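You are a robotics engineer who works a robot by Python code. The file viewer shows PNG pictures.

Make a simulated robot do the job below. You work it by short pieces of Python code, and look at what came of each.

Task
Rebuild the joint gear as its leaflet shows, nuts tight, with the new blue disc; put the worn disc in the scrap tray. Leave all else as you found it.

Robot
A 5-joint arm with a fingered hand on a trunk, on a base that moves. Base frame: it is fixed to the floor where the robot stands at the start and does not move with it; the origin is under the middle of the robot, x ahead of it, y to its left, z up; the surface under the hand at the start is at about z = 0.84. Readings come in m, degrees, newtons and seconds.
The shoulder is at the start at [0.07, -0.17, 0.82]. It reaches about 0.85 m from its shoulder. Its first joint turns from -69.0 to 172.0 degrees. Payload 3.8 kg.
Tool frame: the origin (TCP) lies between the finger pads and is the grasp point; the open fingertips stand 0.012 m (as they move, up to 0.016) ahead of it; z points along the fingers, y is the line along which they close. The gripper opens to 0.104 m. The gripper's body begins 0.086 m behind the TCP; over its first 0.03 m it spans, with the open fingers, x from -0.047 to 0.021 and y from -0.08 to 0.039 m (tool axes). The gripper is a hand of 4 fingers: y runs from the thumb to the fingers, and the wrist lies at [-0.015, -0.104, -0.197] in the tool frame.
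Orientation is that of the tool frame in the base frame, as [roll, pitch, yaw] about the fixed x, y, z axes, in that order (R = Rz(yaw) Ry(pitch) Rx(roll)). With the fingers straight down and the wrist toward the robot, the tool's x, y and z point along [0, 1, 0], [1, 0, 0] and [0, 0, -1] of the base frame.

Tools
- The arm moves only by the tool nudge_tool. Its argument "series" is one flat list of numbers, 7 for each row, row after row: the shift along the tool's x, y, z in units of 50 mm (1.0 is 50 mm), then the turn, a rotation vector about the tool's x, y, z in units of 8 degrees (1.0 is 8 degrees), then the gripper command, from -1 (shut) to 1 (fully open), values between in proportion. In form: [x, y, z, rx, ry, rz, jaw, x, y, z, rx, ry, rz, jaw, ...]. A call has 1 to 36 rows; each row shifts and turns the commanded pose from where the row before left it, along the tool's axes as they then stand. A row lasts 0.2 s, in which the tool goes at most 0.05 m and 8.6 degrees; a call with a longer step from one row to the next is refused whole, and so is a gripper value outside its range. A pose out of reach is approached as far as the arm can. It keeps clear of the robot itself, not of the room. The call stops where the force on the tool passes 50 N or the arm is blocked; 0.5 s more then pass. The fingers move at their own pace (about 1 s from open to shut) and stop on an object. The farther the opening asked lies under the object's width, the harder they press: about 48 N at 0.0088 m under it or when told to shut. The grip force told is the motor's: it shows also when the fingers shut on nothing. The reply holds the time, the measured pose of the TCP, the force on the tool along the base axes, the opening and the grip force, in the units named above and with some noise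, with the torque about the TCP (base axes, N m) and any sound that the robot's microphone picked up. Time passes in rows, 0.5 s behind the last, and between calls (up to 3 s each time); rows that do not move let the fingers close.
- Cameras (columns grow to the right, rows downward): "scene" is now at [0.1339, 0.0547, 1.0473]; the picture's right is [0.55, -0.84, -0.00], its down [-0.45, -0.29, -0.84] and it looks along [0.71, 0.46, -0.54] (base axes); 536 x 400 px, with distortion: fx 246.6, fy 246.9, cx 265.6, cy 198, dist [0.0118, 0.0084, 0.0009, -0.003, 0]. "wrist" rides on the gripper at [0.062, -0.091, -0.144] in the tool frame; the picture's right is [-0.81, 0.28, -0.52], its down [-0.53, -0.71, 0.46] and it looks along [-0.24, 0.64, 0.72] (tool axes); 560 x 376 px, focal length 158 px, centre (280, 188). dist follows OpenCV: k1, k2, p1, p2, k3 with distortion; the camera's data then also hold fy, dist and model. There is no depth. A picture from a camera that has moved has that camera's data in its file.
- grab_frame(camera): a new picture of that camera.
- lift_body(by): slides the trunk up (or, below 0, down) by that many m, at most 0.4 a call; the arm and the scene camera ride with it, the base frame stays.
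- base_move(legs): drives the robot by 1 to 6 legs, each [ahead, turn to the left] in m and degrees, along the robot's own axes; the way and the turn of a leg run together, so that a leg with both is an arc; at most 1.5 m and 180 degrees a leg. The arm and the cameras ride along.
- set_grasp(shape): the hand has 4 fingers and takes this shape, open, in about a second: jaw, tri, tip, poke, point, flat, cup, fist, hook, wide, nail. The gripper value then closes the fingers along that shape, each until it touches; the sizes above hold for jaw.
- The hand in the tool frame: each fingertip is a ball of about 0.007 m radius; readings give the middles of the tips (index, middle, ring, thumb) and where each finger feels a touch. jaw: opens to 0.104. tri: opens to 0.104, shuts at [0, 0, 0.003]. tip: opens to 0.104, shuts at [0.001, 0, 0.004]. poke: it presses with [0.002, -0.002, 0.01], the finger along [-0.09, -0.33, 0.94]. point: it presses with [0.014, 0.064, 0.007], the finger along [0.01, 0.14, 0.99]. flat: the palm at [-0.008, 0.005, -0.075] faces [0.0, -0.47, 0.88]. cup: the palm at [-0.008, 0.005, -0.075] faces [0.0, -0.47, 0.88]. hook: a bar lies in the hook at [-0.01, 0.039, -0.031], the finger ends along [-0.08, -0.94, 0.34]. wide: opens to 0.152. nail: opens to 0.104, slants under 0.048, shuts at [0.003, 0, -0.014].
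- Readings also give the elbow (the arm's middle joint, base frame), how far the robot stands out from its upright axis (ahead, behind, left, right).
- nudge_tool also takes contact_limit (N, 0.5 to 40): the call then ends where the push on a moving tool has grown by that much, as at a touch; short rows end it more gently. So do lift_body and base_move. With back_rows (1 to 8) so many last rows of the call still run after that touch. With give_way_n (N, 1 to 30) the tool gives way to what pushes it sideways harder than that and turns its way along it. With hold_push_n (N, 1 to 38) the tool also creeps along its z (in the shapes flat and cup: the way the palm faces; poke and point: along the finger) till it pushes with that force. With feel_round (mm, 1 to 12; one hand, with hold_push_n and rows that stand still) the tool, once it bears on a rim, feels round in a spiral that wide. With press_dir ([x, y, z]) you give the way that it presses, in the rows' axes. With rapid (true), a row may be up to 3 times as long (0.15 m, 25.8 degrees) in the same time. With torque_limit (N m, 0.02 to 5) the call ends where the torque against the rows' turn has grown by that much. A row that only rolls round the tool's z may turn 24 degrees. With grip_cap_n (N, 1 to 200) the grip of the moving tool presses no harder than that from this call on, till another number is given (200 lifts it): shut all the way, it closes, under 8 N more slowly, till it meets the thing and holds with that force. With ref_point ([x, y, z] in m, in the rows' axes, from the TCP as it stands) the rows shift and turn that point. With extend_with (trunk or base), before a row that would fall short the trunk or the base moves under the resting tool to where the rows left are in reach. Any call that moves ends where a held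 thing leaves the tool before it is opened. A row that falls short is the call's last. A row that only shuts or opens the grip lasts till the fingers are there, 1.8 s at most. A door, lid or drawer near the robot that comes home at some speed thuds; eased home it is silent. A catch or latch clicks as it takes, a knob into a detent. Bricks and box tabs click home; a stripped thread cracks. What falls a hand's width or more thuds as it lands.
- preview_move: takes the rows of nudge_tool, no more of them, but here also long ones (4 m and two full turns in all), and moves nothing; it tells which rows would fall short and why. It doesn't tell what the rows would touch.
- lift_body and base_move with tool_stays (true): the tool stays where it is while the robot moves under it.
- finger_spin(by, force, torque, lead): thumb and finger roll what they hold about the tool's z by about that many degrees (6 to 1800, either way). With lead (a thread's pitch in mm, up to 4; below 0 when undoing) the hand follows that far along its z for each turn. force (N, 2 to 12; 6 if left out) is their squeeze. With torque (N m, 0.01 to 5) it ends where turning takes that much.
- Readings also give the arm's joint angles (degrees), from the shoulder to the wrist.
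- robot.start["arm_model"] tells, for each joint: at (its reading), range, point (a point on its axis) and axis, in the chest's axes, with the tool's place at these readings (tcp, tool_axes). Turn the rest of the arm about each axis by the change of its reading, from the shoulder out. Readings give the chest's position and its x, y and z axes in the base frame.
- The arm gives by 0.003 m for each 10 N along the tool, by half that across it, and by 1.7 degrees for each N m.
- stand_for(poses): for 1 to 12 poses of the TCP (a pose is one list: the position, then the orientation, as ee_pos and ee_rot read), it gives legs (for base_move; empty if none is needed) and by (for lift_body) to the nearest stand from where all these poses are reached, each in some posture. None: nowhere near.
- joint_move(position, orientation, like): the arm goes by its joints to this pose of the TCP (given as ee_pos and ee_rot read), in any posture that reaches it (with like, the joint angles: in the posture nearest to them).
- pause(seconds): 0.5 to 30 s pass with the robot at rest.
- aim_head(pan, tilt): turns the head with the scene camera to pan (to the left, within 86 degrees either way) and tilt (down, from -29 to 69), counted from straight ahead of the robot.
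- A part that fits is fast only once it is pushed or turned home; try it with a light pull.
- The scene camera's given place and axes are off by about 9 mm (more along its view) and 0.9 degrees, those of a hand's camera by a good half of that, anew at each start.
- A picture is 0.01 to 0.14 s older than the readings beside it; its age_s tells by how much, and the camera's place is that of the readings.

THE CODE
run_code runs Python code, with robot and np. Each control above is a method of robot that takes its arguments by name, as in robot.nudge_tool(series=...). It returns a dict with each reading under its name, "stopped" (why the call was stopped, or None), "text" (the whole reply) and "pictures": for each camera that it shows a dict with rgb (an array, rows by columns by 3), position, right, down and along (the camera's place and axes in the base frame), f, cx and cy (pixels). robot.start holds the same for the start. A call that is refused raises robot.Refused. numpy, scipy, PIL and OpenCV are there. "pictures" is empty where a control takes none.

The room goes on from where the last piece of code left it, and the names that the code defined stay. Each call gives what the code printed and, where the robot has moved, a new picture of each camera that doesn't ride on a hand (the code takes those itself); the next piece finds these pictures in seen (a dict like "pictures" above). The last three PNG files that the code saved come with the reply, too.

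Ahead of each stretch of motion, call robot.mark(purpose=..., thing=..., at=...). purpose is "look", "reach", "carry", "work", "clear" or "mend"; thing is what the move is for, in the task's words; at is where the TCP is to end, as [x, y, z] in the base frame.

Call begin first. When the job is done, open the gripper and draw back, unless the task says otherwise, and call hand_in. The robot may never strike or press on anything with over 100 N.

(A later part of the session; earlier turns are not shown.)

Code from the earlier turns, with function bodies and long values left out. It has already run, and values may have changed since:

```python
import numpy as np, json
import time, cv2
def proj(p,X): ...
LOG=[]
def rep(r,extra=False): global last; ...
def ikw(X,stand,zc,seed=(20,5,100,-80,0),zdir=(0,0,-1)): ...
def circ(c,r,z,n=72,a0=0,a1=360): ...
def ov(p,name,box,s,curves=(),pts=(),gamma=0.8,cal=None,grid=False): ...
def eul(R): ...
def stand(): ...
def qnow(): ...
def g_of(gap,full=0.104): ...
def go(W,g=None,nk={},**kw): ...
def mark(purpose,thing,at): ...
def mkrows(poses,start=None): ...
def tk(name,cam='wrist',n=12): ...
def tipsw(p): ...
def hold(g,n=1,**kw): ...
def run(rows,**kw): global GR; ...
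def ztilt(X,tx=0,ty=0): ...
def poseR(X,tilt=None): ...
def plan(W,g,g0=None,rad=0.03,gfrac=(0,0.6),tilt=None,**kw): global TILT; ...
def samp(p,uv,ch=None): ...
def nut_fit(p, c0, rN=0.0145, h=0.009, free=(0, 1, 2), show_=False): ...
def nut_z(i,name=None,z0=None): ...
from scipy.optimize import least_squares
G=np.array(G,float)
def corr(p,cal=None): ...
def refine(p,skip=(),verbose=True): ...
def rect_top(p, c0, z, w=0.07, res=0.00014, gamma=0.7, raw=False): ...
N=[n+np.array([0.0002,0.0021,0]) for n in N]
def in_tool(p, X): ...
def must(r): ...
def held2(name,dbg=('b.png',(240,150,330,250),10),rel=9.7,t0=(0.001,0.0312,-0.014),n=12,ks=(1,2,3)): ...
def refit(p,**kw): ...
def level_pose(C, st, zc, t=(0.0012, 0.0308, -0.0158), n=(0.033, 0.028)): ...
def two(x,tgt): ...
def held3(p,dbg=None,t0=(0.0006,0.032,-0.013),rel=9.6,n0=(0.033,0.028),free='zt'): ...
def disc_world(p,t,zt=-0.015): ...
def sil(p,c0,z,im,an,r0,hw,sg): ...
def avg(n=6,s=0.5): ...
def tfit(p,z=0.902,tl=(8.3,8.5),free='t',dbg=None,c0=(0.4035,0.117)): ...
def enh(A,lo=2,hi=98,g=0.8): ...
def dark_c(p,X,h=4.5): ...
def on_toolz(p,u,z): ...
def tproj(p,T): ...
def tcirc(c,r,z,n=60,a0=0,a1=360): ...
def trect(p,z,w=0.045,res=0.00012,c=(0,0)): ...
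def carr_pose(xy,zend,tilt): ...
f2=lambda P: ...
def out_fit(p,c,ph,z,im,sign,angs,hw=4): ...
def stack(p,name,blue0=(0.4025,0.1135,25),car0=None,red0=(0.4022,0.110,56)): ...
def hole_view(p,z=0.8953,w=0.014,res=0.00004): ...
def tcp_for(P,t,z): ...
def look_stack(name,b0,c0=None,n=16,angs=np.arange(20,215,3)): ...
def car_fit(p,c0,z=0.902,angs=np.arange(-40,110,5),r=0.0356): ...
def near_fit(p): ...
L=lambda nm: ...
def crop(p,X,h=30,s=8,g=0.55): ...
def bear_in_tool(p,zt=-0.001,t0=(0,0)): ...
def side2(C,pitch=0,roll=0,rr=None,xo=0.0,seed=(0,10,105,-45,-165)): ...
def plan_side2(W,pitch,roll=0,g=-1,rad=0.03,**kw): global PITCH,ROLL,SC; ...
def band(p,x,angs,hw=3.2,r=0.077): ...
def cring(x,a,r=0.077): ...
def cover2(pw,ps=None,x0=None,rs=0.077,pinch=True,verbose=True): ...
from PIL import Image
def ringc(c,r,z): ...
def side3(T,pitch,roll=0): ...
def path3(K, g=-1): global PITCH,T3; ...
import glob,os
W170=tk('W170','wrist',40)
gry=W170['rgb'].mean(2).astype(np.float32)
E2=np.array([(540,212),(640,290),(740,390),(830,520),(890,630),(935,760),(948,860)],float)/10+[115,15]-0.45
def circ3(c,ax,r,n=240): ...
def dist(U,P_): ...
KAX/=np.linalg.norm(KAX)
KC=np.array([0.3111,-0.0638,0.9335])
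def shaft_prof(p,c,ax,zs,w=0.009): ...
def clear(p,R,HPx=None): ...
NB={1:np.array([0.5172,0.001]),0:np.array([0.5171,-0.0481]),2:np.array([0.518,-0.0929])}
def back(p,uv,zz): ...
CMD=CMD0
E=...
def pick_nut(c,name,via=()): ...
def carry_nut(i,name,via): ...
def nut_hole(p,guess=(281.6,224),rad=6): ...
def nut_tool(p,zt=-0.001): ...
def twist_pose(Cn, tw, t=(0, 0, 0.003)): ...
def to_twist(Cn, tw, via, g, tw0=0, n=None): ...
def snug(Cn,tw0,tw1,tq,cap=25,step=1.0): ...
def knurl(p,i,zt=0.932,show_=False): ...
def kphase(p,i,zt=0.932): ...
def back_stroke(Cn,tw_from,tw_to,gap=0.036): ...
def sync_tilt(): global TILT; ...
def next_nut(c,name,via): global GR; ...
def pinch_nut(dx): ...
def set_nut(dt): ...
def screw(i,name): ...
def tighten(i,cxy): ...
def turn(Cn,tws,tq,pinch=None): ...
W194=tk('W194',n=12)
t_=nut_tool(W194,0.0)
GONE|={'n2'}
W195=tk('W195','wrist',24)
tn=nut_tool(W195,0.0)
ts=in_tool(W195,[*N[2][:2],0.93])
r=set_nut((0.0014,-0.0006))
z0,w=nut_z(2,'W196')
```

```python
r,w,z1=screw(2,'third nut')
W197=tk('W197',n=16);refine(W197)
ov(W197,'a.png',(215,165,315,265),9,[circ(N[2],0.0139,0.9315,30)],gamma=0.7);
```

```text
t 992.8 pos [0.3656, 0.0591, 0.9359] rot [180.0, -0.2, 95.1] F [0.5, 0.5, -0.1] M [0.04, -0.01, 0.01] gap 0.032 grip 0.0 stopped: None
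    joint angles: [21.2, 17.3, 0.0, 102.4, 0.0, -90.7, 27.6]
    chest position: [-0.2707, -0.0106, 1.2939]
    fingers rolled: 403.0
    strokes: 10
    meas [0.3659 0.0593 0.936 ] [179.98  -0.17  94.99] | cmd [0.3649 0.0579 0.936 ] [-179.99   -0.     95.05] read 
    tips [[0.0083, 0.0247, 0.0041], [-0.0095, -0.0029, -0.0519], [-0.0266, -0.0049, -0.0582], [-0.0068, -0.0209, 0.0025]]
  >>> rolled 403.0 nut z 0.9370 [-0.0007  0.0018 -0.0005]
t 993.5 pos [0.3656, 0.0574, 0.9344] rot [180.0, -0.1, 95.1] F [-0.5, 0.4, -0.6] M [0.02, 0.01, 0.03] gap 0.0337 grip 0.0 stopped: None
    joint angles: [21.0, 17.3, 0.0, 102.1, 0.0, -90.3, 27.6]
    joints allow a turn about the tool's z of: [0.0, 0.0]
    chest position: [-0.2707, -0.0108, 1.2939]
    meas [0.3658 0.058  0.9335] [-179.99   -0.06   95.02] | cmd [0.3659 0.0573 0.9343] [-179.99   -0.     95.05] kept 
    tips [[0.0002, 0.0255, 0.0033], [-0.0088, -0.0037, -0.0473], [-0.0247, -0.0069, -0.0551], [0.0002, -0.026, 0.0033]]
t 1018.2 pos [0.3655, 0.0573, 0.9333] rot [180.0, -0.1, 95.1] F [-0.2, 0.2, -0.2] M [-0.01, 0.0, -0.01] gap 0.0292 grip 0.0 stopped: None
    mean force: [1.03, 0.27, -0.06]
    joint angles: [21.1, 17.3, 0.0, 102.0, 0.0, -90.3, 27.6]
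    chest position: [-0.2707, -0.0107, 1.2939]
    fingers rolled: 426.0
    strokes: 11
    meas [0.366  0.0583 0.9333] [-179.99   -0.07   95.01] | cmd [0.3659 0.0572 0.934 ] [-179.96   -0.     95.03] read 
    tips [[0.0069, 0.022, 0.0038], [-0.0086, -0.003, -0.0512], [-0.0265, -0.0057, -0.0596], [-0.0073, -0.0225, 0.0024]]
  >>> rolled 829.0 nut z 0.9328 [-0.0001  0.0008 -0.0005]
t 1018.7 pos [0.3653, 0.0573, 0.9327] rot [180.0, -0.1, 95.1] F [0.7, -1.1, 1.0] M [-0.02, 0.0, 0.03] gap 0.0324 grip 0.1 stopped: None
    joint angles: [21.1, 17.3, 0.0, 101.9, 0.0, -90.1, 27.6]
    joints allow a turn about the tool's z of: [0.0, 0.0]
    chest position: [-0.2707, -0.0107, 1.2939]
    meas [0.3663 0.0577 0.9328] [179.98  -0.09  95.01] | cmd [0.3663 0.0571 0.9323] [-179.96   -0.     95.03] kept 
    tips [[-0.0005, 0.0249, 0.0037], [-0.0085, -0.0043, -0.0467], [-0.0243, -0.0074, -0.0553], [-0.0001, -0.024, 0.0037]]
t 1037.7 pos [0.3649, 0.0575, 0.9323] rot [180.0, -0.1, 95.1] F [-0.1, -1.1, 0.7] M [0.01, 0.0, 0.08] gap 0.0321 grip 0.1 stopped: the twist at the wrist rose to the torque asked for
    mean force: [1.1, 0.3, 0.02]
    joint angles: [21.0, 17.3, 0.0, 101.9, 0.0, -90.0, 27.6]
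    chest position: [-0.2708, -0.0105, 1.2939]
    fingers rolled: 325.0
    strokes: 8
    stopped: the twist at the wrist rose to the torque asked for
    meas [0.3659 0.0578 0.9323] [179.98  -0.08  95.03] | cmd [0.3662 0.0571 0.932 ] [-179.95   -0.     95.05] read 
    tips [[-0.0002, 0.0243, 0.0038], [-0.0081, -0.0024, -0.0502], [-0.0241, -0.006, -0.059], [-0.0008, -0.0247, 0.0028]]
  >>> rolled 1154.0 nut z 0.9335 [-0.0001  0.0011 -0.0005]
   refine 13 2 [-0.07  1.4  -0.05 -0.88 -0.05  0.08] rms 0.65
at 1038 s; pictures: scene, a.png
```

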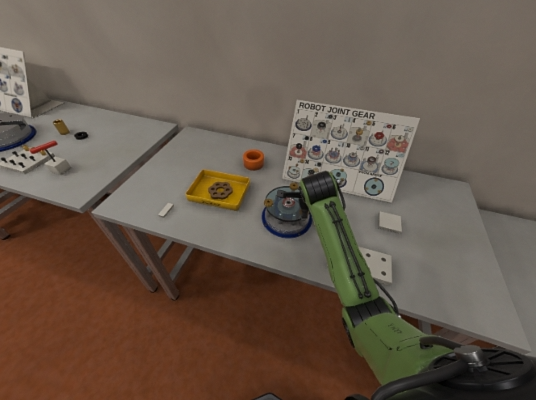

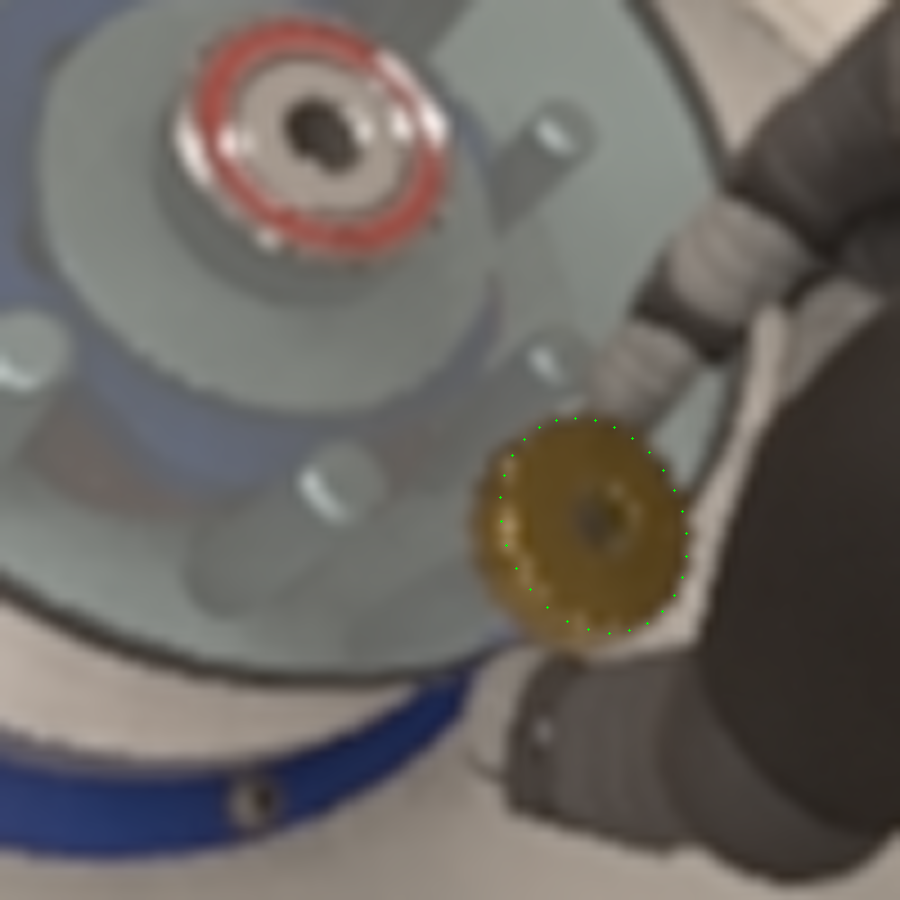

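```python
def rel_h(p,i):
    # nut height with the camera pose tied to the cover's own features
    refine(p,verbose=False);return np.round(nut_fit(p,N[i],rN=0.0143,free=(2,))[0][2],4),np.round(nut_fit(p,[*N[i][:2],0.9315],rN=0.0143,free=(0,1))[0][:2]-N[i][:2],4)
for n,i in (('W30',2),('W29',2),('W196',2),('W197',2),('W190',1),('W38',1),('W189',1)):
    try: print(n,rel_h(L(n),i))
    except Exception as e: print(n,e)
for k in range(3):
    w=tk('tmp',n=16);print(rel_h(w,2),kphase(w,2))
Image.fromarray(np.hstack([ov(L(n),None,(235,175,315,265),8,gamma=0.7) for n in ('W30','W197')])).save('a.png')
```

```text
W30 (np.float64(0.932), array([ 0.0006, -0.0005]))
W29 (np.float64(0.9319), array([0.0004, 0.0001]))
W196 (np.float64(0.9364), array([ 0.0038, -0.0021]))
W197 (np.float64(0.9318), array([ 0.0009, -0.0005]))
W190 (np.float64(0.9317), array([0.0004, 0.0001]))
W38 (np.float64(0.9309), array([-0.0002,  0.0002]))
W189 (np.float64(0.9356), array([ 0.0034, -0.    ]))
(np.float64(0.9318), array([ 0.0009, -0.0005])) (10.4, 0.07, 57)
(np.float64(0.9318), array([ 0.0009, -0.0005])) (9.8, 0.07, 56)
(np.float64(0.9318), array([ 0.0009, -0.0005])) (10.6, 0.06, 61)
at 1038 s; pictures: a.png
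```

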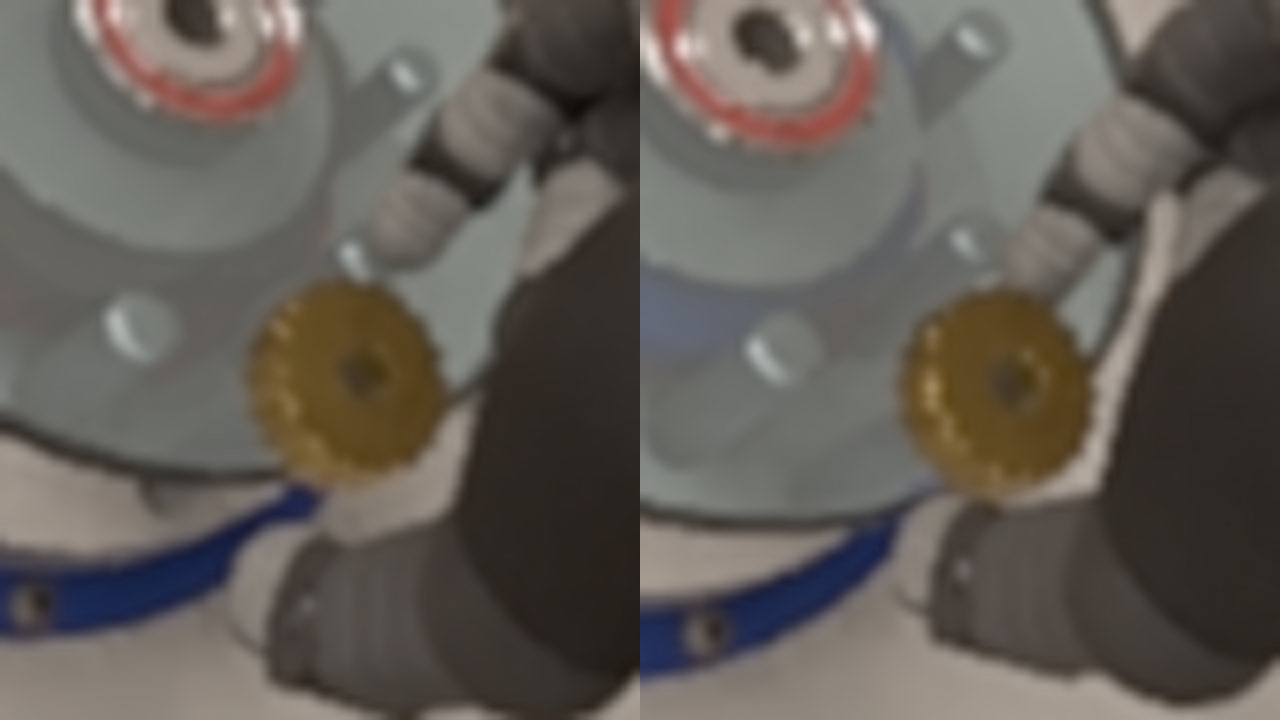

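```python
f=nut_fit(W197,[*N[2][:2],0.9318],rN=0.0143,free=(0,1));t_=in_tool(W197,f[0]);Cw=CMD[0]+CMD[1]@t_;print(t_,Cw)
Cn=np.array([Cw[0],Cw[1],0.9283])-0.0012*CMD[1][:,1]*[1,1,0]
g=g_of(0.038)
must(run(mkrows([(*twist_pose(Cn,t_),g) for t_ in (3,6.5,9)])))
w=tk('W198',n=12);print(nut_tool(w,-0.0005),kphase(w,2))
r=turn(Cn,np.arange(7.5,-1.6,-1.5),0.2,pinch=36)
w=tk('W199',n=12);print(nut_tool(w,-0.0005),kphase(w,2))
```

```text
[-0.0005  0.0014  0.0002] [0.3676 0.0567 0.9318]
t 1038.8 pos [0.3669, 0.057, 0.9326] rot [180.0, 8.9, 109.0] F [-0.6, -0.3, 0.1] M [-0.01, 0.02, -0.02] gap 0.0371 grip 0.0 stopped: None
    joint angles: [21.3, 16.4, 0.0, 101.5, 0.0, -88.5, 10.8]
    joints allow a turn about the tool's z of: [0.0, 0.0]
    chest position: [-0.2707, -0.0106, 1.2939]
    meas [0.367  0.0577 0.9317] [-180.      8.87  109.03] | cmd [0.3663 0.0571 0.9313] [-180.      9.    108.96] kept 
    tips [[0.0001, 0.0258, 0.0034], [-0.0088, -0.0046, -0.0465], [-0.0244, -0.0067, -0.0561], [-0.0004, -0.0268, 0.0027]]
(array([ 0.0001,  0.0011, -0.0005]), (61, np.float64(0.23326930140910118), np.float64(0.4143470045273921))) (5.2, 0.42, 111)
t 1039.8 pos [0.3673, 0.0567, 0.9323] rot [-180.0, 8.8, 108.8] F [1.4, -0.2, 0.5] M [0.0, -0.05, -0.1] gap 0.0226 grip 36.3 stopped: None
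    mean force: [0.35, -0.42, 0.17]
    touch: [[0.0005, 0.0155, 0.0039], -, -, [0.0002, -0.0146, 0.0031]]
    joint angles: [21.3, 16.4, 0.0, 101.5, 0.0, -88.5, 11.0]
    joints allow a turn about the tool's z of: [0.0, 0.0]
    chest position: [-0.2702, -0.0111, 1.2939]
    meas [0.3674 0.0574 0.9314] [180.     8.75 108.86] | cmd [0.3663 0.0571 0.9313] [-180.      9.    108.96] kept 
    tips [[0.0006, 0.0155, 0.0032], [-0.0097, -0.0028, -0.0487], [-0.0254, -0.0066, -0.0578], [0.0011, -0.0189, 0.0026]]
t 1041.7 pos [0.3653, 0.0579, 0.9314] rot [179.9, -1.6, 92.9] F [-2.5, 2.6, 1.3] M [0.02, -0.05, 0.15] gap 0.0176 grip 35.8 stopped: None
    touch: [[0.0012, 0.0155, 0.0027], -, -, [-0.0039, -0.0125, 0.0021]]
    joint angles: [20.6, 17.5, 0.0, 102.0, 0.0, -89.7, 30.3]
    joints allow a turn about the tool's z of: [0.0, 0.0]
    chest position: [-0.2715, -0.0108, 1.294]
    meas [0.3658 0.0582 0.9311] [179.9   -1.56  92.94] | cmd [0.3664 0.0565 0.9313] [180.   -1.5  92.6] kept 
    tips [[0.0006, 0.0155, 0.0032], [-0.0086, -0.0021, -0.0579], [-0.0252, -0.0048, -0.0662], [-0.0036, -0.0172, 0.0018]]
F [-1.93  1.7   0.06] toolF [ 1.78 -1.85 -0.01] toolM [-0.081  0.016 -0.182] pos [0.3653 0.0572 0.9312]
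(array([-0.0003,  0.0002, -0.0005]), (46, np.float64(0.5219470807796756), np.float64(0.6104903972371942))) (18.8, 0.03, 61)
at 1043 s; pictures: scene
```

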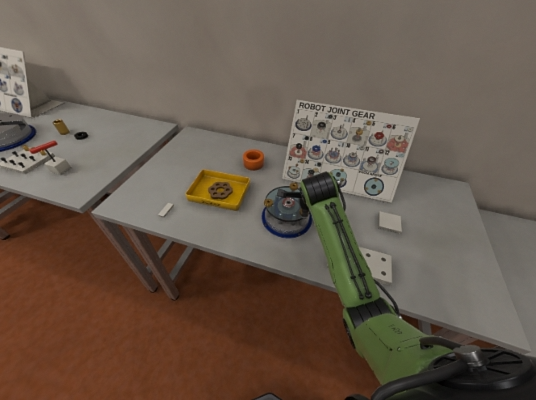

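```python
r=turn(Cn,(-2.5,-3.5,-4.5,-5.5),0.1)
```

```text
t 1044.1 pos [0.3651, 0.0577, 0.9308] rot [179.9, -5.5, 87.3] F [-3.3, -2.0, -0.2] M [-0.01, -0.04, 0.28] gap 0.0181 grip 35.9 stopped: None
    touch: [[0.0006, 0.0152, 0.0032], -, -, [-0.0027, -0.0126, 0.0018]]
    joint angles: [19.8, 17.9, 0.0, 102.7, 0.0, -89.5, 37.5]
    joints allow a turn about the tool's z of: [0.0, 0.0]
    chest position: [-0.2727, -0.0122, 1.2935]
    meas [0.3653 0.0575 0.9309] [179.91  -5.53  87.28] | cmd [0.3664 0.0563 0.9313] [180.    -5.5   86.72] kept 
    tips [[0.0015, 0.0154, 0.0043], [-0.0086, -0.0021, -0.0579], [-0.0245, -0.004, -0.0652], [-0.0018, -0.0167, 0.0017]]
F [-2.7  -2.2   0.02] toolF [-2.33 -2.57 -0.25] toolM [-0.011  0.002 -0.297] pos [0.365  0.0578 0.9308]
at 1045 s; pictures: scene
```

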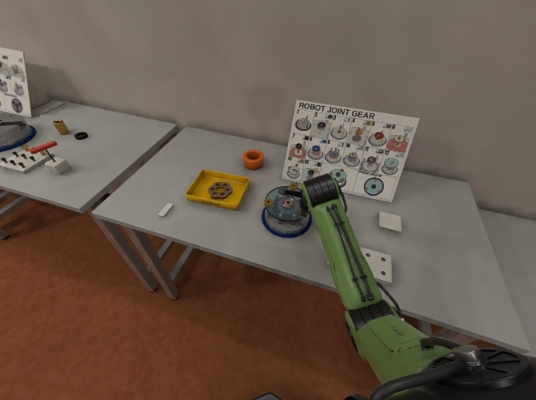

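```python
for i in range(3,60):
    r=LOG[i];print(i,r['clock'],r['ee_pos'],r['ee_rot'],r.get('mean force',r['wrist_force']),r['finger_gap'],r['grasp_force'],r.get('shape'),r.get('touch'),(r['stopped'] or '')[:40])
```

```text
0.024 19.7 tri [[0.0079, 0.0163, 0.0038], [-0.0061, 0.0155, 0.01], None, [0.0027, -0.0167, 0.0017]] stopped in row 9: the force on the tool 
12 29.5 [0.4033, 0.1123, 0.9353] [179.7, 0.0, 116.5] [2.47, -0.36, 2.77] 0.0239 19.9 tri [[0.008, 0.0159, 0.0039], [-0.0063, 0.0154, 0.0098], None, [0.0005, -0.0166, 0.0008]] 
13 31.2 [0.4029, 0.1128, 0.9315] [179.6, 0.0, 116.6] [2.38, -0.55, 2.11] 0.0266 6.1 tri [[0.008, 0.0155, 0.0044], [-0.0063, 0.017, 0.008], None, [0.0025, -0.0183, 0.0014]] 
14 33.4 [0.4029, 0.1128, 0.9314] [179.6, 0.0, 116.6] [0.19, -0.17, 0.32] 0.0447 0.0 tri None 
15 34.1 [0.4006, 0.1132, 0.9304] [178.3, 0.1, 116.6] [-0.1, -0.5, 5.8] 0.0443 0.0 tri [None, None, None, [0.0025, -0.0328, 0.0123]] 
16 36.4 [0.4004, 0.1133, 0.9299] [178.4, 0.1, 116.5] [0.45, -0.03, 4.33] 0.0291 3.9 tri [[0.0079, 0.0168, 0.0041], [-0.007, 0.0183, 0.0094], None, [0.0042, -0.0263, 0.0106]] 
17 37.9 [0.4007, 0.1128, 0.93] [178.6, 0.1, 116.5] [-0.36, 0.6, 2.83] 0.0287 3.1 tri [[0.0077, 0.017, 0.0033], [-0.0062, 0.0169, 0.0099], None, [0.0044, -0.0261, 0.0108]] 
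18 39.4 [0.4027, 0.1119, 0.9323] [178.6, 0.1, 116.5] [-0.14, 0.23, -0.74] 0.0282 3.9 tri [[0.0088, 0.0159, 0.0047], [-0.0051, 0.0166, 0.0105], None, [0.0007, -0.0171, 0.0022]] 
19 42.1 [0.4022, 0.1126, 0.9422] [178.6, 0.1, 116.5] [-0.33, 0.2, -1.3] 0.0282 3.7 tri [[0.0079, 0.0163, 0.004], [-0.0044, 0.0168, 0.0108], None, [0.0016, -0.0173, 0.0019]] 
20 44.8 [0.4013, 0.1115, 0.9512] [178.6, 0.1, 116.5] [-0.11, 0.13, -0.76] 0.0282 3.9 tri [[0.0081, 0.0163, 0.0045], [-0.0049, 0.0173, 0.0102], None, [0.0001, -0.0171, 0.0019]] 
21 46.5 [0.4008, 0.1101, 0.9555] [178.5, 0.2, 116.4] [-0.07, 0.34, -1.86] 0.0282 3.5 tri [[0.0076, 0.0156, 0.005], [-0.0049, 0.0169, 0.0108], None, [0.0006, -0.0172, 0.0009]] 
22 48.5 [0.4008, 0.1102, 0.9556] [178.5, 0.2, 116.4] [-0.01, 0.24, -1.34] 0.0282 4.1 tri [[0.0082, 0.016, 0.0055], [-0.0049, 0.0173, 0.0104], None, [0.0003, -0.0172, 0.0012]] 
23 49.6 [0.4014, 0.1085, 0.9561] [178.5, 0.0, 116.0] [-0.4, 0.3, -2.1] 0.0285 3.7 tri [[0.0069, 0.0156, 0.0054], [-0.0051, 0.0174, 0.0101], None, [0.0007, -0.017, 0.0008]] stopped in row 3: the force on the tool 
24 50.5 [0.4024, 0.1123, 0.951] [178.5, 0.0, 116.5] [0.5, -0.6, 0.3] 0.0264 8.3 tri [[0.0076, 0.0142, 0.0042], [-0.0052, 0.0163, 0.0101], None, [0.0002, -0.0167, 0.002]] 
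25 52.0 [0.4027, 0.1122, 0.9318] [178.5, 0.0, 116.5] [0.1, -1.3, -0.5] 0.0264 7.7 tri [[0.0085, 0.0156, 0.0045], [-0.006, 0.0159, 0.01], None, [0.0024, -0.0176, 0.0015]] 
26 53.4 [0.4026, 0.1123, 0.9322] [178.5, 0.0, 116.5] [0.26, -0.34, -0.19] 0.0462 0.1 tri None 
27 54.2 [0.4026, 0.1113, 0.9579] [-179.9, 0.2, 117.0] [0.0, -0.8, -0.1] 0.0462 0.0 tri None 
28 56.5 [0.4024, 0.1115, 0.9577] [-179.9, 0.1, 117.0] [0.23, -0.16, 0.02] 0.0049 0.0 tri None 
29 58.0 [0.4012, 0.1127, 0.9497] [-180.0, 0.2, 117.0] [0.0, 0.0, 0.7] 0.0054 0.1 tri [[0.0065, 0.0069, 0.0109], None, None, None] stopped in row 4: the force on the tool 
30 60.5 [0.4018, 0.1144, 0.9477] [178.9, 0.3, 116.8] [-0.53, -1.53, 20.97] 0.0047 7.8 tri [[0.005, 0.0063, 0.009], [-0.0058, 0.0032, 0.0098], None, [-0.0001, -0.0063, 0.0085]] 
31 61.8 [0.4017, 0.1126, 0.9571] [179.9, 0.1, 117.0] [0.7, -0.1, -0.1] 0.0026 0.0 tri None stopped in row 2: the held thing left th
32 62.5 [0.4012, 0.1114, 0.9569] [179.9, 0.2, 117.0] [0.4, -0.3, 0.4] 0.0419 0.1 tri None 
33 63.4 [0.4024, 0.1115, 0.9329] [178.5, 0.1, 116.6] [0.9, 0.7, 0.8] 0.0467 0.1 tri None 
34 65.3 [0.4025, 0.1112, 0.9327] [178.5, 0.1, 116.6] [0.22, -0.01, -0.16] 0.0263 6.9 tri [[0.0081, 0.0178, 0.0025], [-0.006, 0.0153, 0.0043], None, [0.0014, -0.0161, 0.0011]] 
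35 67.2 [0.4025, 0.111, 0.9399] [178.5, 0.1, 116.6] [0.4, 0.0, -1.4] 0.026 8.2 tri [[0.009, 0.0166, 0.0034], [-0.0064, 0.0157, 0.0058], None, [0.0009, -0.0159, 0.0009]] 
36 69.5 [0.4029, 0.113, 0.954] [178.3, 0.1, 116.6] [0.12, 0.0, -0.83] 0.0262 8.1 tri [[0.0077, 0.0178, 0.0027], [-0.0062, 0.0162, 0.007], None, [0.0011, -0.0159, 0.0009]] 
37 71.9 [0.4069, 0.1148, 0.953] [178.7, 0.1, 116.5] [-3.68, -2.75, -0.69] 0.0262 7.6 tri [[0.0079, 0.0162, 0.0012], [-0.0064, 0.0139, 0.0019], None, [0.0002, -0.0172, 0.0034]] 
38 73.2 [0.4073, 0.1148, 0.9533] [179.7, 0.0, 116.5] [-3.39, -2.63, -1.0] 0.0255 7.7 tri [[0.0082, 0.0156, 0.0018], [-0.0052, 0.0138, 0.0015], None, [0.0012, -0.0172, 0.0021]] 
39 73.6 [0.4074, 0.1149, 0.9533] [-179.8, -0.1, 116.6] [-3.2, -3.5, -0.9] 0.0255 8.3 tri [[0.0077, 0.0161, 0.0019], [-0.0065, 0.0146, 0.0028], None, [0.0009, -0.0177, 0.0021]] 
40 75.0 [0.408, 0.1158, 0.9598] [-179.5, 0.0, 116.5] [-2.72, -2.19, -3.86] 0.0253 8.3 tri [[0.0078, 0.0173, 0.0016], [-0.0076, 0.015, 0.0013], None, [0.0013, -0.0177, 0.0017]] 
41 76.3 [0.4028, 0.112, 0.9596] [178.0, 0.1, 116.6] [0.79, -0.16, -0.37] 0.0249 8.3 tri [[0.0076, 0.0171, 0.0012], [-0.0049, 0.0156, 0.0059], None, [0.0008, -0.0165, 0.0011]] 
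42 78.4 [0.4027, 0.1115, 0.9458] [178.2, 0.1, 116.5] [-0.1, 0.2, -1.6] 0.0253 7.9 tri [[0.0082, 0.0178, 0.0025], [-0.0062, 0.0165, 0.0041], None, [0.0009, -0.0163, 0.002]] stopped in row 8: the force on the tool 
43 79.9 [0.4036, 0.112, 0.9456] [178.2, 0.1, 116.5] [0.07, 0.2, -0.87] 0.0253 7.6 tri [[0.0079, 0.0178, 0.0037], [-0.0062, 0.0153, 0.0041], None, [0.0009, -0.0159, 0.0025]] 
44 81.5 [0.4034, 0.1113, 0.9384] [178.2, 0.1, 116.5] [-0.49, -0.13, 0.04] 0.0253 8.4 tri [[0.0072, 0.0165, 0.0028], [-0.0053, 0.0163, 0.004], None, [0.0011, -0.0165, 0.0016]] 
45 83.4 [0.4069, 0.1137, 0.9367] [-179.7, 0.1, 116.7] [-5.62, -4.42, -1.53] 0.0227 25.0 tri [[0.0081, 0.0159, 0.0024], [-0.0035, 0.0149, 0.0087], None, [0.0003, -0.0184, 0.0013]] 
46 84.5 [0.4072, 0.1136, 0.9367] [179.4, 0.3, 116.7] [-7.7, -4.6, -1.09] 0.0212 25.3 tri [[0.0088, 0.0145, 0.0016], [-0.0048, 0.0137, 0.0088], None, [0.0015, -0.0182, 0.0022]] 
47 86.1 [0.4076, 0.1125, 0.9378] [179.9, 0.3, 116.8] [-8.55, -5.28, -10.82] 0.0212 25.3 tri [[0.0079, 0.0147, 0.0018], [-0.005, 0.0144, 0.0091], None, [0.0004, -0.0191, 0.0013]] 
48 87.6 [0.4082, 0.1141, 0.9456] [179.8, 0.3, 116.8] [-7.21, -4.28, -8.12] 0.0202 24.9 tri [[0.0077, 0.0151, 0.0025], [-0.005, 0.0142, 0.0093], None, [0.0008, -0.0177, 0.0016]] 
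49 89.3 [0.4091, 0.1117, 0.9542] [179.9, 0.3, 116.8] [-7.97, -4.04, -9.14] 0.0202 25.3 tri [[0.0074, 0.0156, 0.0007], [-0.0054, 0.0137, 0.0088], None, [0.0011, -0.0185, 0.0015]] 
50 91.0 [0.41, 0.1142, 0.9645] [179.8, 0.2, 116.7] [-5.42, -3.53, -3.69] 0.0201 25.3 tri [[0.0085, 0.0174, 0.0014], [-0.0057, 0.0123, 0.0031], None, [0.0, -0.0166, 0.0028]] 
51 92.5 [0.4033, 0.1122, 0.9662] [178.2, 0.2, 116.8] [0.92, -0.45, -1.17] 0.0229 13.9 tri [[0.0096, 0.0174, 0.0022], [-0.0055, 0.0151, 0.0065], None, [0.0012, -0.0159, 0.002]] 
52 93.1 [0.4036, 0.1119, 0.9658] [178.3, 0.2, 116.7] [-0.4, 0.7, -1.3] 0.0229 14.1 tri [[0.0094, 0.0172, 0.0019], [-0.0063, 0.0158, 0.006], None, [0.0013, -0.0163, 0.002]] 
53 98.6 [0.4033, 0.1124, 1.041] [178.3, 0.2, 116.7] [0.4, -0.6, -1.5] 0.0222 13.6 tri [[0.0078, 0.0184, 0.0015], [-0.0044, 0.0147, 0.0049], None, [0.0011, -0.0152, 0.0019]] 
54 101.4 [0.3191, -0.0766, 0.956] [177.2, 0.1, 83.1] [0.0, 0.5, -0.6] 0.0228 14.2 tri [[0.0082, 0.0184, 0.0023], [-0.0058, 0.0156, 0.0046], None, [-0.0007, -0.016, 0.0029]] 
55 102.9 [0.3182, -0.0748, 0.947] [177.1, 0.2, 84.1] [-0.3, -0.3, -1.2] 0.0219 13.7 tri [[0.0075, 0.017, 0.0022], [-0.0062, 0.0151, 0.0055], None, [0.0015, -0.0162, 0.002]] stopped in row 5: the force on the tool 
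56 105.3 [0.3175, -0.0761, 0.931] [177.0, 0.0, 84.8] [-0.8, 0.0, -0.2] 0.0218 14.2 tri [[0.0083, 0.0185, 0.0031], [-0.005, 0.0147, 0.0053], None, [0.0018, -0.0152, 0.0019]] stopped in row 8: the force on the tool 
57 107.3 [0.3064, -0.0731, 0.9304] [168.7, 2.3, 94.3] [2.7, -1.4, 0.8] 0.0226 13.6 tri [[0.0084, 0.0197, 0.0015], [-0.0049, 0.0159, 0.0053], None, [0.0012, -0.0141, 0.0021]] stopped in row 7: the force on the tool 
58 108.9 [0.3064, -0.0731, 0.93] [168.1, 2.3, 94.7] [0.32, 0.01, 0.04] 0.0564 0.0 tri None 
59 110.9 [0.3662, 0.0566, 0.9757] [-179.9, 0.0, 108.5] [0.2, 0.1, 0.3] 0.0847 0.1 tri None
at 1045 s; pictures: none, as the robot has not moved
```

```python
cand=[]
for f_ in glob.glob('pic_W*.pkl'):
    n=os.path.basename(f_)[4:-4];w=L(n);d=np.array([G[0],G[1],0.8953])-np.array(w['position']);u_=proj(corr(w),[[G[0],G[1],0.8953]])[0]
    if d@np.array(w['along'])>0 and 10<u_[0]<550 and 10<u_[1]<366 and 'r' in w and w['r']['clock']>420:
        cand.append((round(float(np.degrees(np.arctan2(np.hypot(*d[:2]),-d[2]))),1),round(float(np.linalg.norm(d)),3),n,w['r']['clock'],np.round(u_).tolist()))
for c in sorted(cand)[:30]: print(c)
ims=[]
for c in sorted(cand)[:18]:
    w=L(c[2]);refine(w,verbose=False) if w['r']['clock']>700 or 'dp' not in w else None
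    im=enh(rect_top(w,G,0.8953,w=0.014,res=0.000125,raw=True),1,90,0.55).copy();cv2.putText(im,'%s %.0f'%(c[2],c[0]),(3,14),0,0.5,(255,255,0),1);ims.append(im)
Image.fromarray(np.vstack([np.hstack(ims[i:i+6]) for i in range(0,18,6)])).save('a.png')
```

```text
(0.4, 0.194, 'W139', 614.5, [170.0, 294.0])
(0.9, 0.196, 'W149', 637.4, [171.0, 287.0])
(3.8, 0.193, 'W150', 638.9, [155.0, 287.0])
(13.2, 0.193, 'W186', 858.6, [253.0, 290.0])
(13.9, 0.191, 'W183', 847.1, [243.0, 288.0])
(14.8, 0.191, 'W185', 856.5, [246.0, 287.0])
(15.0, 0.205, 'W172', 713.9, [227.0, 281.0])
(16.3, 0.169, 'W171', 704.4, [68.0, 329.0])
(16.3, 0.187, 'W180', 794.3, [231.0, 281.0])
(16.4, 0.187, 'W179', 788.9, [231.0, 281.0])
(16.5, 0.19, 'W177', 760.5, [232.0, 281.0])
(16.5, 0.191, 'W173', 715.7, [232.0, 284.0])
(16.5, 0.191, 'W174', 715.7, [232.0, 284.0])
(16.5, 0.191, 'W176', 735.9, [232.0, 282.0])
(16.7, 0.19, 'W178', 761.0, [233.0, 282.0])
(16.7, 0.192, 'W175', 735.3, [233.0, 284.0])
(19.3, 0.182, 'W184', 850.3, [221.0, 270.0])
(19.6, 0.18, 'W182', 841.5, [222.0, 271.0])
(19.6, 0.228, 'W126', 582.0, [201.0, 221.0])
(19.6, 0.228, 'W127', 582.0, [201.0, 221.0])
(20.7, 0.233, 'W88', 474.7, [209.0, 220.0])
(24.1, 0.196, 'W181', 839.7, [252.0, 270.0])
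(26.1, 0.14, 'W151', 642.5, [90.0, 222.0])
(27.3, 0.246, 'W82', 460.7, [256.0, 239.0])
(27.4, 0.225, 'W85', 466.5, [255.0, 236.0])
(27.6, 0.224, 'W83', 462.3, [256.0, 236.0])
(28.0, 0.235, 'W131', 599.9, [258.0, 237.0])
(28.0, 0.235, 'W132', 599.9, [258.0, 237.0])
(28.9, 0.214, 'W84', 465.4, [259.0, 235.0])
(29.1, 0.23, 'W81', 458.7, [261.0, 236.0])
at 1045 s; pictures: a.png
```

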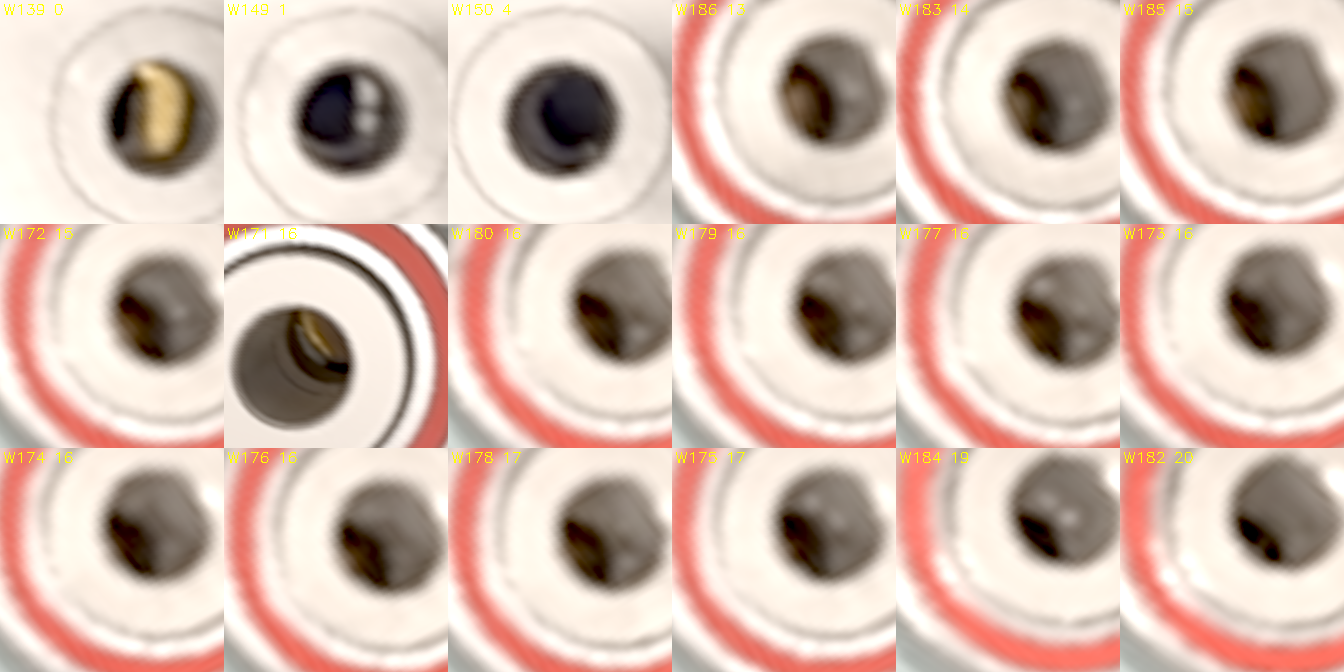

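```python
ims=[]
for n,zz in (('W139',0.885),('W149',0.885),('W150',0.885),('W171',0.885),('W126',0.8953),('W88',0.8953),('W82',0.8953),('W85',0.8953)):
    w=L(n)
    if 'dp' not in w: refine(w,verbose=False)
    im=enh(rect_top(w,G,zz,w=0.0105,res=0.00006,raw=True),1,45 if n in('W149','W150','W171') else (60 if n=='W139' else 95),0.6).copy();cv2.putText(im,n,(3,14),0,0.5,(255,255,0),1)
    c=im.shape[0]//2;cv2.drawMarker(im,(c,c),(255,0,255),cv2.MARKER_CROSS,10,1)
    for a0 in range(0,360,10): cv2.circle(im,(int(c+83*np.cos(np.radians(a0))),int(c+83*np.sin(np.radians(a0)))),1,(0,255,0),-1)
    ims.append(im)
Image.fromarray(np.vstack([np.hstack(ims[i:i+4]) for i in range(0,8,4)])).save('a.png')
```

```text
at 1045 s; pictures: a.png
```

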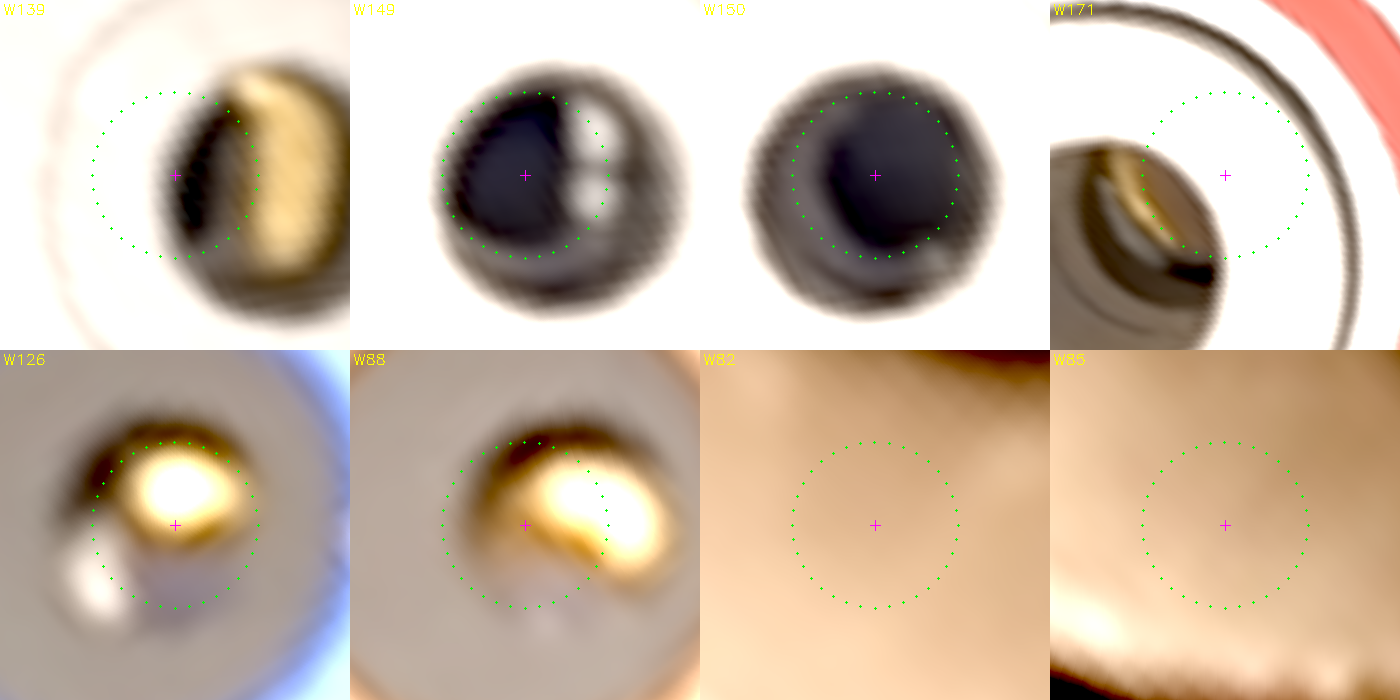

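```python
KT=np.array([0.001,0.0005,-0.003])   # knob's top-flange centre in the tool frame
def knob_tcp(Kc,tilt,t=KT):
    X=np.array(Kc,float)
    for i in range(4): R=poseR(X,tilt);X=Kc-R@t
    return X,R
XK,RK=knob_tcp(KC,[-8,0]);print(XK,eul(RK),RK.T@KAX)
sync_tilt();p_=CMD[0];GR=g_of(0.037)
PRE=XK-RK[:,2]*0.030
mark('reach','knob with its shaft',XK)
rows=[0,0,0,0,0,0,GR]+plan([p_+[0,0,0.035],[0.325,-0.03,0.975],PRE],0.5,tilt=(-8,0),vmax=0.026,v0=0.008,v1=0.006,rad=0.025,gfrac=(0.3,1))
Aa=np.array(rows).reshape(-1,7);print(len(Aa),np.round(np.linalg.norm(Aa[:,3:6],axis=1)*8,1))
pv_=robot.preview_move(series=rows)['text'];print(pv_);assert 'every row is in reach' in pv_
r=must(run(rows))
r=rep(robot.set_grasp(shape='tri'));GR=1.0
W200=tk('W200',n=24);refine(W200)
ov(W200,'a.png',(190,170,330,310),7,[circ3(KC,KAX,0.0189,60),circ3(KC+KAX*0.003,KAX,0.007,30)],gamma=0.6);
```

```text
[ 0.3109 -0.0649  0.9305] [172.3006   2.1788  82.8275] [-0.0203  0.0354 -0.9992]
9 [0.  3.  2.  2.3 2.4 2.5 2.6 2.6 1.4]
every row is in reach
fingertips at the last pose, as now bent (base frame): [[0.323, -0.066, 0.96], [0.296, -0.069, 1.018], [0.291, -0.084, 1.026], [0.291, -0.059, 0.956]]
t 1048.2 pos [0.306, -0.063, 0.9615] rot [172.2, 1.9, 79.9] F [-0.3, -0.4, 0.5] M [0.0, 0.02, 0.01] gap 0.0775 grip 0.0 stopped: None
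    joint angles: [2.0, 35.0, 0.0, 126.3, 0.0, -98.6, 51.6]
    joints allow a turn about the tool's z of: [0.0, 0.0]
    chest position: [-0.2723, -0.0121, 1.2935]
    meas [ 0.3066 -0.063   0.9613] [172.18   1.91  79.91] | cmd [ 0.307  -0.0633  0.9602] [172.28   2.11  80.07] kept 
    tips [[-0.0002, 0.0457, 0.0046], [-0.0089, -0.0038, -0.0462], [-0.0248, -0.0072, -0.0552], [0.0, -0.0472, 0.003]]
t 1049.1 pos [0.3062, -0.0628, 0.9616] rot [172.3, 1.9, 79.9] F [-0.5, 0.1, -0.3] M [0.02, -0.02, -0.01] gap 0.1022 grip 0.0 stopped: None
    joint angles: [2.1, 34.9, 0.0, 126.2, 0.0, -98.7, 51.5]
    chest position: [-0.2723, -0.0119, 1.2935]
   refine 11 3 [-0.18 -0.08 -0.02  0.12 -0.23  0.17] rms 0.25
at 1049 s; pictures: scene, a.png
```

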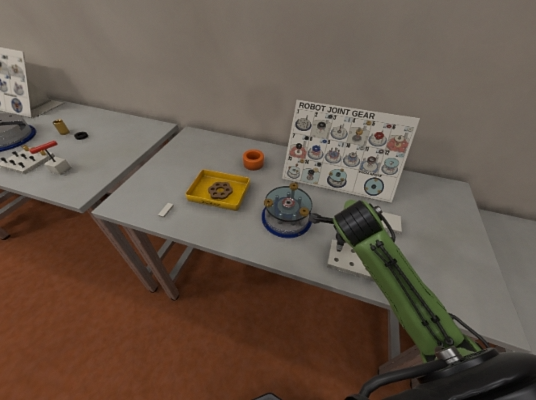

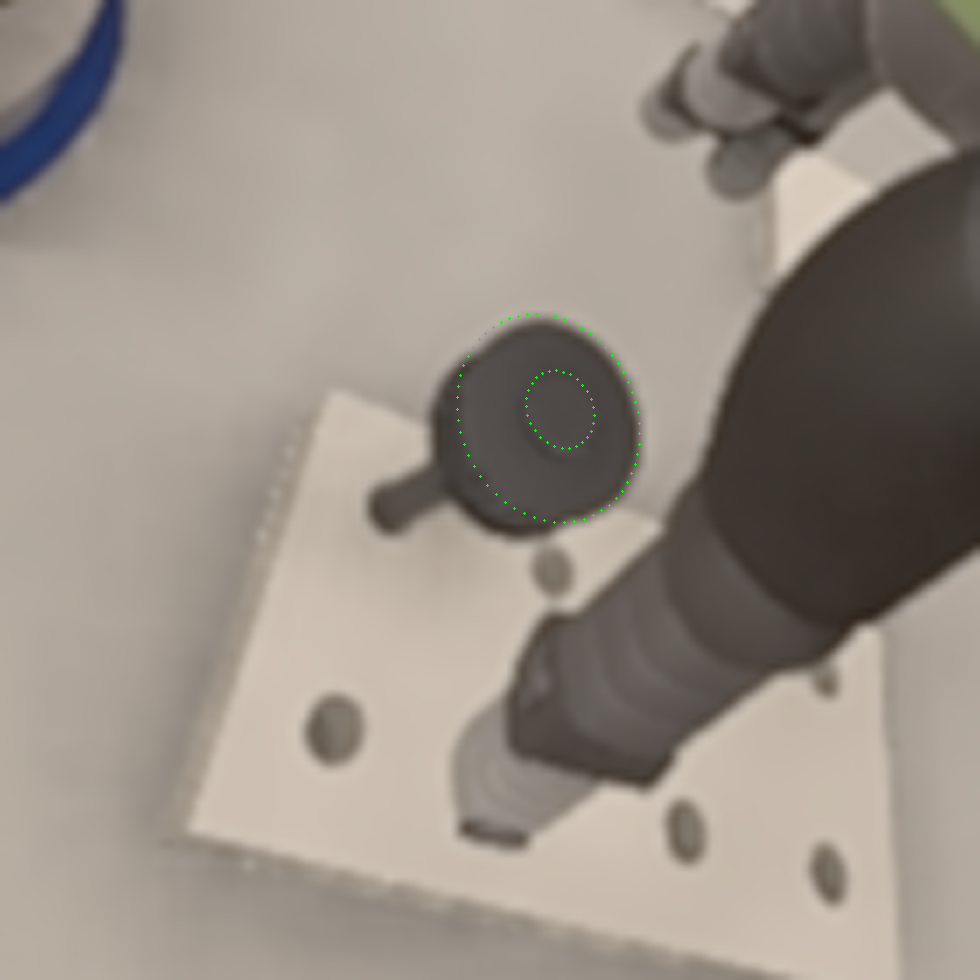

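```python
def knob_edges(p,c,ax,r1=0.018,r2=0.018,h=0.016,thr=14):
    cp=corr(p);U=np.r_[proj(cp,circ3(c,ax,r1,120)),proj(cp,circ3(c-ax*h,ax,r2,120))].astype(np.float32)
    H=cv2.convexHull(U)[:,0,:];ctr=H.mean(0);g_=p['rgb'].mean(2);E=[]
    for u_ in H[::2]:
        n_=(u_-ctr)/np.linalg.norm(u_-ctr);s_=np.linspace(-3.5,3.5,71);v_=samp(p,u_+s_[:,None]*n_,g_);a_,b_=v_[:8].mean(),v_[-8:].mean()
        if a_<75 and b_-a_>45 and v_[-14:].std()<8:
            mid=(a_+b_)/2;j=np.where(v_>mid)[0][0];E.append(u_+n_*(s_[j-1]+0.1*(mid-v_[j-1])/(v_[j]-v_[j-1])))
    return np.array(E)
def sil(cp,c,ax,r1,r2,h,E):
    return np.maximum(dist(proj(cp,circ3(c,ax,r1)),E),dist(proj(cp,circ3(c-ax*h,ax,r2)),E))
# lower flange outline in the side view
raw2=np.array([(520,148),(580,142),(650,152),(720,185),(800,245),(880,325),(950,410),(1068,700),(1076,780),(1060,860),(1020,930),(970,972)],float)/10+[115,15]-0.45
E3=[];ctr=np.array([72+115,58+15.])
for u_ in raw2:
    n_=(u_-ctr)/np.linalg.norm(u_-ctr);s_=np.linspace(-3,3,61);v_=samp(W170,u_+s_[:,None]*n_,gry);mid=(v_[:8].mean()+v_[-8:].mean())/2;j=np.where(v_>mid)[0][0];E3.append(u_+n_*s_[j])
E3=np.array(E3)
Etop=np.array([u_ for u_ in E]) if len(np.shape(E))==2 and len(E)==15 else None
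raw=np.array([(330,147),(250,160),(180,215),(135,300),(127,400),(150,530),(200,660),(270,780),(370,900),(480,985),(600,1050),(700,1085),(780,1088),(850,1065),(905,1020)],float)/10+[115,15]-0.45
ctr=np.array([54+115,62+15.]);Et=[]
for u_ in raw:
    n_=(u_-ctr)/np.linalg.norm(u_-ctr);s_=np.linspace(-3,3,61);v_=samp(W170,u_+s_[:,None]*n_,gry);mid=(v_[:8].mean()+v_[-8:].mean())/2;j=np.where(v_>mid)[0][0];Et.append(u_+n_*s_[j])
Et=np.array(Et)
E200=knob_edges(W200,KC,KAX);c200=corr(W200);c170=corr(W170)
def res(y):
    ax=np.array([y[3],y[4],1.]);ax/=np.linalg.norm(ax);c=y[:3]
    c1=dict(c170);c1['position']=c170['position']+y[8:11]
    hole=c+ax*(0.8595-c[2])/ax[2]
    return np.r_[dist(proj(c1,circ3(c,ax,y[5])),Et)/0.2,dist(proj(c1,circ3(c,ax,y[5])),E2)/0.6,dist(proj(c1,circ3(c-ax*y[7],ax,y[6])),E3)/0.2,sil(c200,c,ax,y[5],y[6],y[7],E200)/0.15,y[8:11]/0.0007,(hole[:2]-[0.3175,-0.0662])/0.001]
f=least_squares(res,[*KC,-0.096,0.03,0.0185,0.0185,0.016,1e-4,1e-4,1e-4],x_scale=[.001]*3+[.02]*2+[.001]*6,diff_step=None,loss='soft_l1',jac='3-point' if False else (lambda y:np.array([(res(y+d)-res(y-d))/(2*d.max()) for d in np.diag([1e-4]*3+[2e-3]*2+[1e-4]*6)]).T))
y=f.x;print(np.round(y,4),np.std(f.fun),len(E200))
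KC=y[:3].copy();KAX=np.array([y[3],y[4],1.]);KAX/=np.linalg.norm(KAX);KR1,KR2,KH=y[5:8]
print('in tool',in_tool(W200,KC),'hole',KC+KAX*(0.8595-KC[2])/KAX[2])
ov(W200,'a.png',(230,200,300,260),14,[circ3(KC,KAX,KR1,60),circ3(KC-KAX*KH,KAX,KR2,60),circ3(KC-KAX*0.074,KAX,0.005,20)],gamma=0.6);
```

```text
[ 0.3093 -0.0635  0.9356 -0.0987  0.0264  0.0183  0.0182  0.0145  0.0006 -0.0003 -0.0002] 0.8169436616848464 58
in tool [ 0.0012 -0.0011  0.0256] hole [ 0.3169 -0.0655  0.8595]
at 1049 s; pictures: a.png
```

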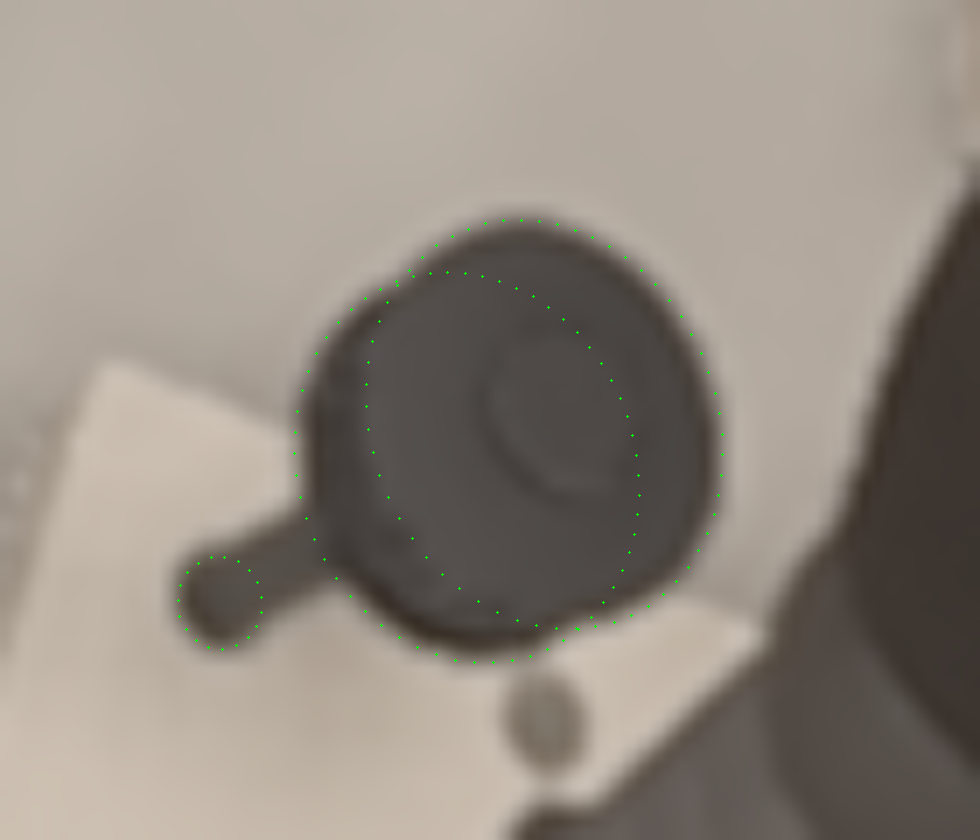

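```python
Kcmd=CMD[0]+CMD[1]@in_tool(W200,KC)
XK,RK=knob_tcp(Kcmd,[-8,0],np.array([0.001,0.0003,-0.0038]));print(XK,eul(RK))
st,zc=stand()
for X in ([0.309,-0.063,0.96],[0.33,-0.05,0.99],[0.38,0.0,1.015],[0.42,0.04,1.025],[0.41,0.1,1.025],[G[0],G[1],1.02]):
    ok,q_,R_=ikw(X,st,zc,seed=qnow(),zdir=ztilt([0.4,0.1,0.95],-2.2,0));print(X,ok,np.round(q_),np.round(eul(R_),1))
mark('reach','knob with its shaft',XK)
r=must(go([XK],g_of(0.052),vmax=0.009,v0=0.006,v1=0.004,gfrac=(0,0.7)))
w=tk('W201',n=12);refine(w)
ov(w,'a.png',(215,165,325,275),9,[circ3(KC,KAX,KR1,60)],tipsw(w),gamma=0.6);print(in_tool(w,KC))
```

```text
[ 0.3094 -0.0645  0.9309] [172.3022   2.1847  82.9078]
[0.309, -0.063, 0.96] True [   8.   32.  122. -108.   60.] [178.2  -1.2  66.4]
[0.33, -0.05, 0.99] True [  15.   31.  120. -111.   55.] [178.2  -1.2  67.4]
[0.38, 0.0, 1.015] True [  26.   26.  109. -105.   40.] [178.   -0.8  79.4]
[0.42, 0.04, 1.025] True [ 34.  22.  98. -99.  30.] [177.9  -0.5  87.6]
[0.41, 0.1, 1.025] True [ 37.  15.  96. -96.  19.] [177.8  -0.  100. ]
[np.float64(0.4024384860576287), np.float64(0.1142022710563622), 1.02] True [ 36.  13.  96. -95.  17.] [177.8   0.1 103.1]
t 1050.4 pos [0.31, -0.0655, 0.9312] rot [172.3, 2.1, 82.8] F [0.1, -0.7, 0.4] M [-0.05, 0.01, 0.05] gap 0.0517 grip 0.1 stopped: None
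    joint angles: [-1.6, 34.7, 0.0, 122.9, 0.0, -90.8, 51.0]
    joints allow a turn about the tool's z of: [0.0, 0.0]
    chest position: [-0.2723, -0.0119, 1.2935]
    meas [ 0.3094 -0.0646  0.9308] [172.33   2.12  82.87] | cmd [ 0.3094 -0.0645  0.9309] [172.3    2.18  82.91] kept 
    tips [[0.0076, 0.0342, 0.004], [-0.0089, 0.0337, 0.0036], [-0.0248, -0.0071, -0.0557], [-0.0002, -0.0323, 0.0032]]
   refine 15 5 [-0.05  0.09  0.36 -0.55  0.24  0.71] rms 0.38
[ 0.0009  0.0005 -0.0045]
at 1050 s; pictures: scene, a.png
```

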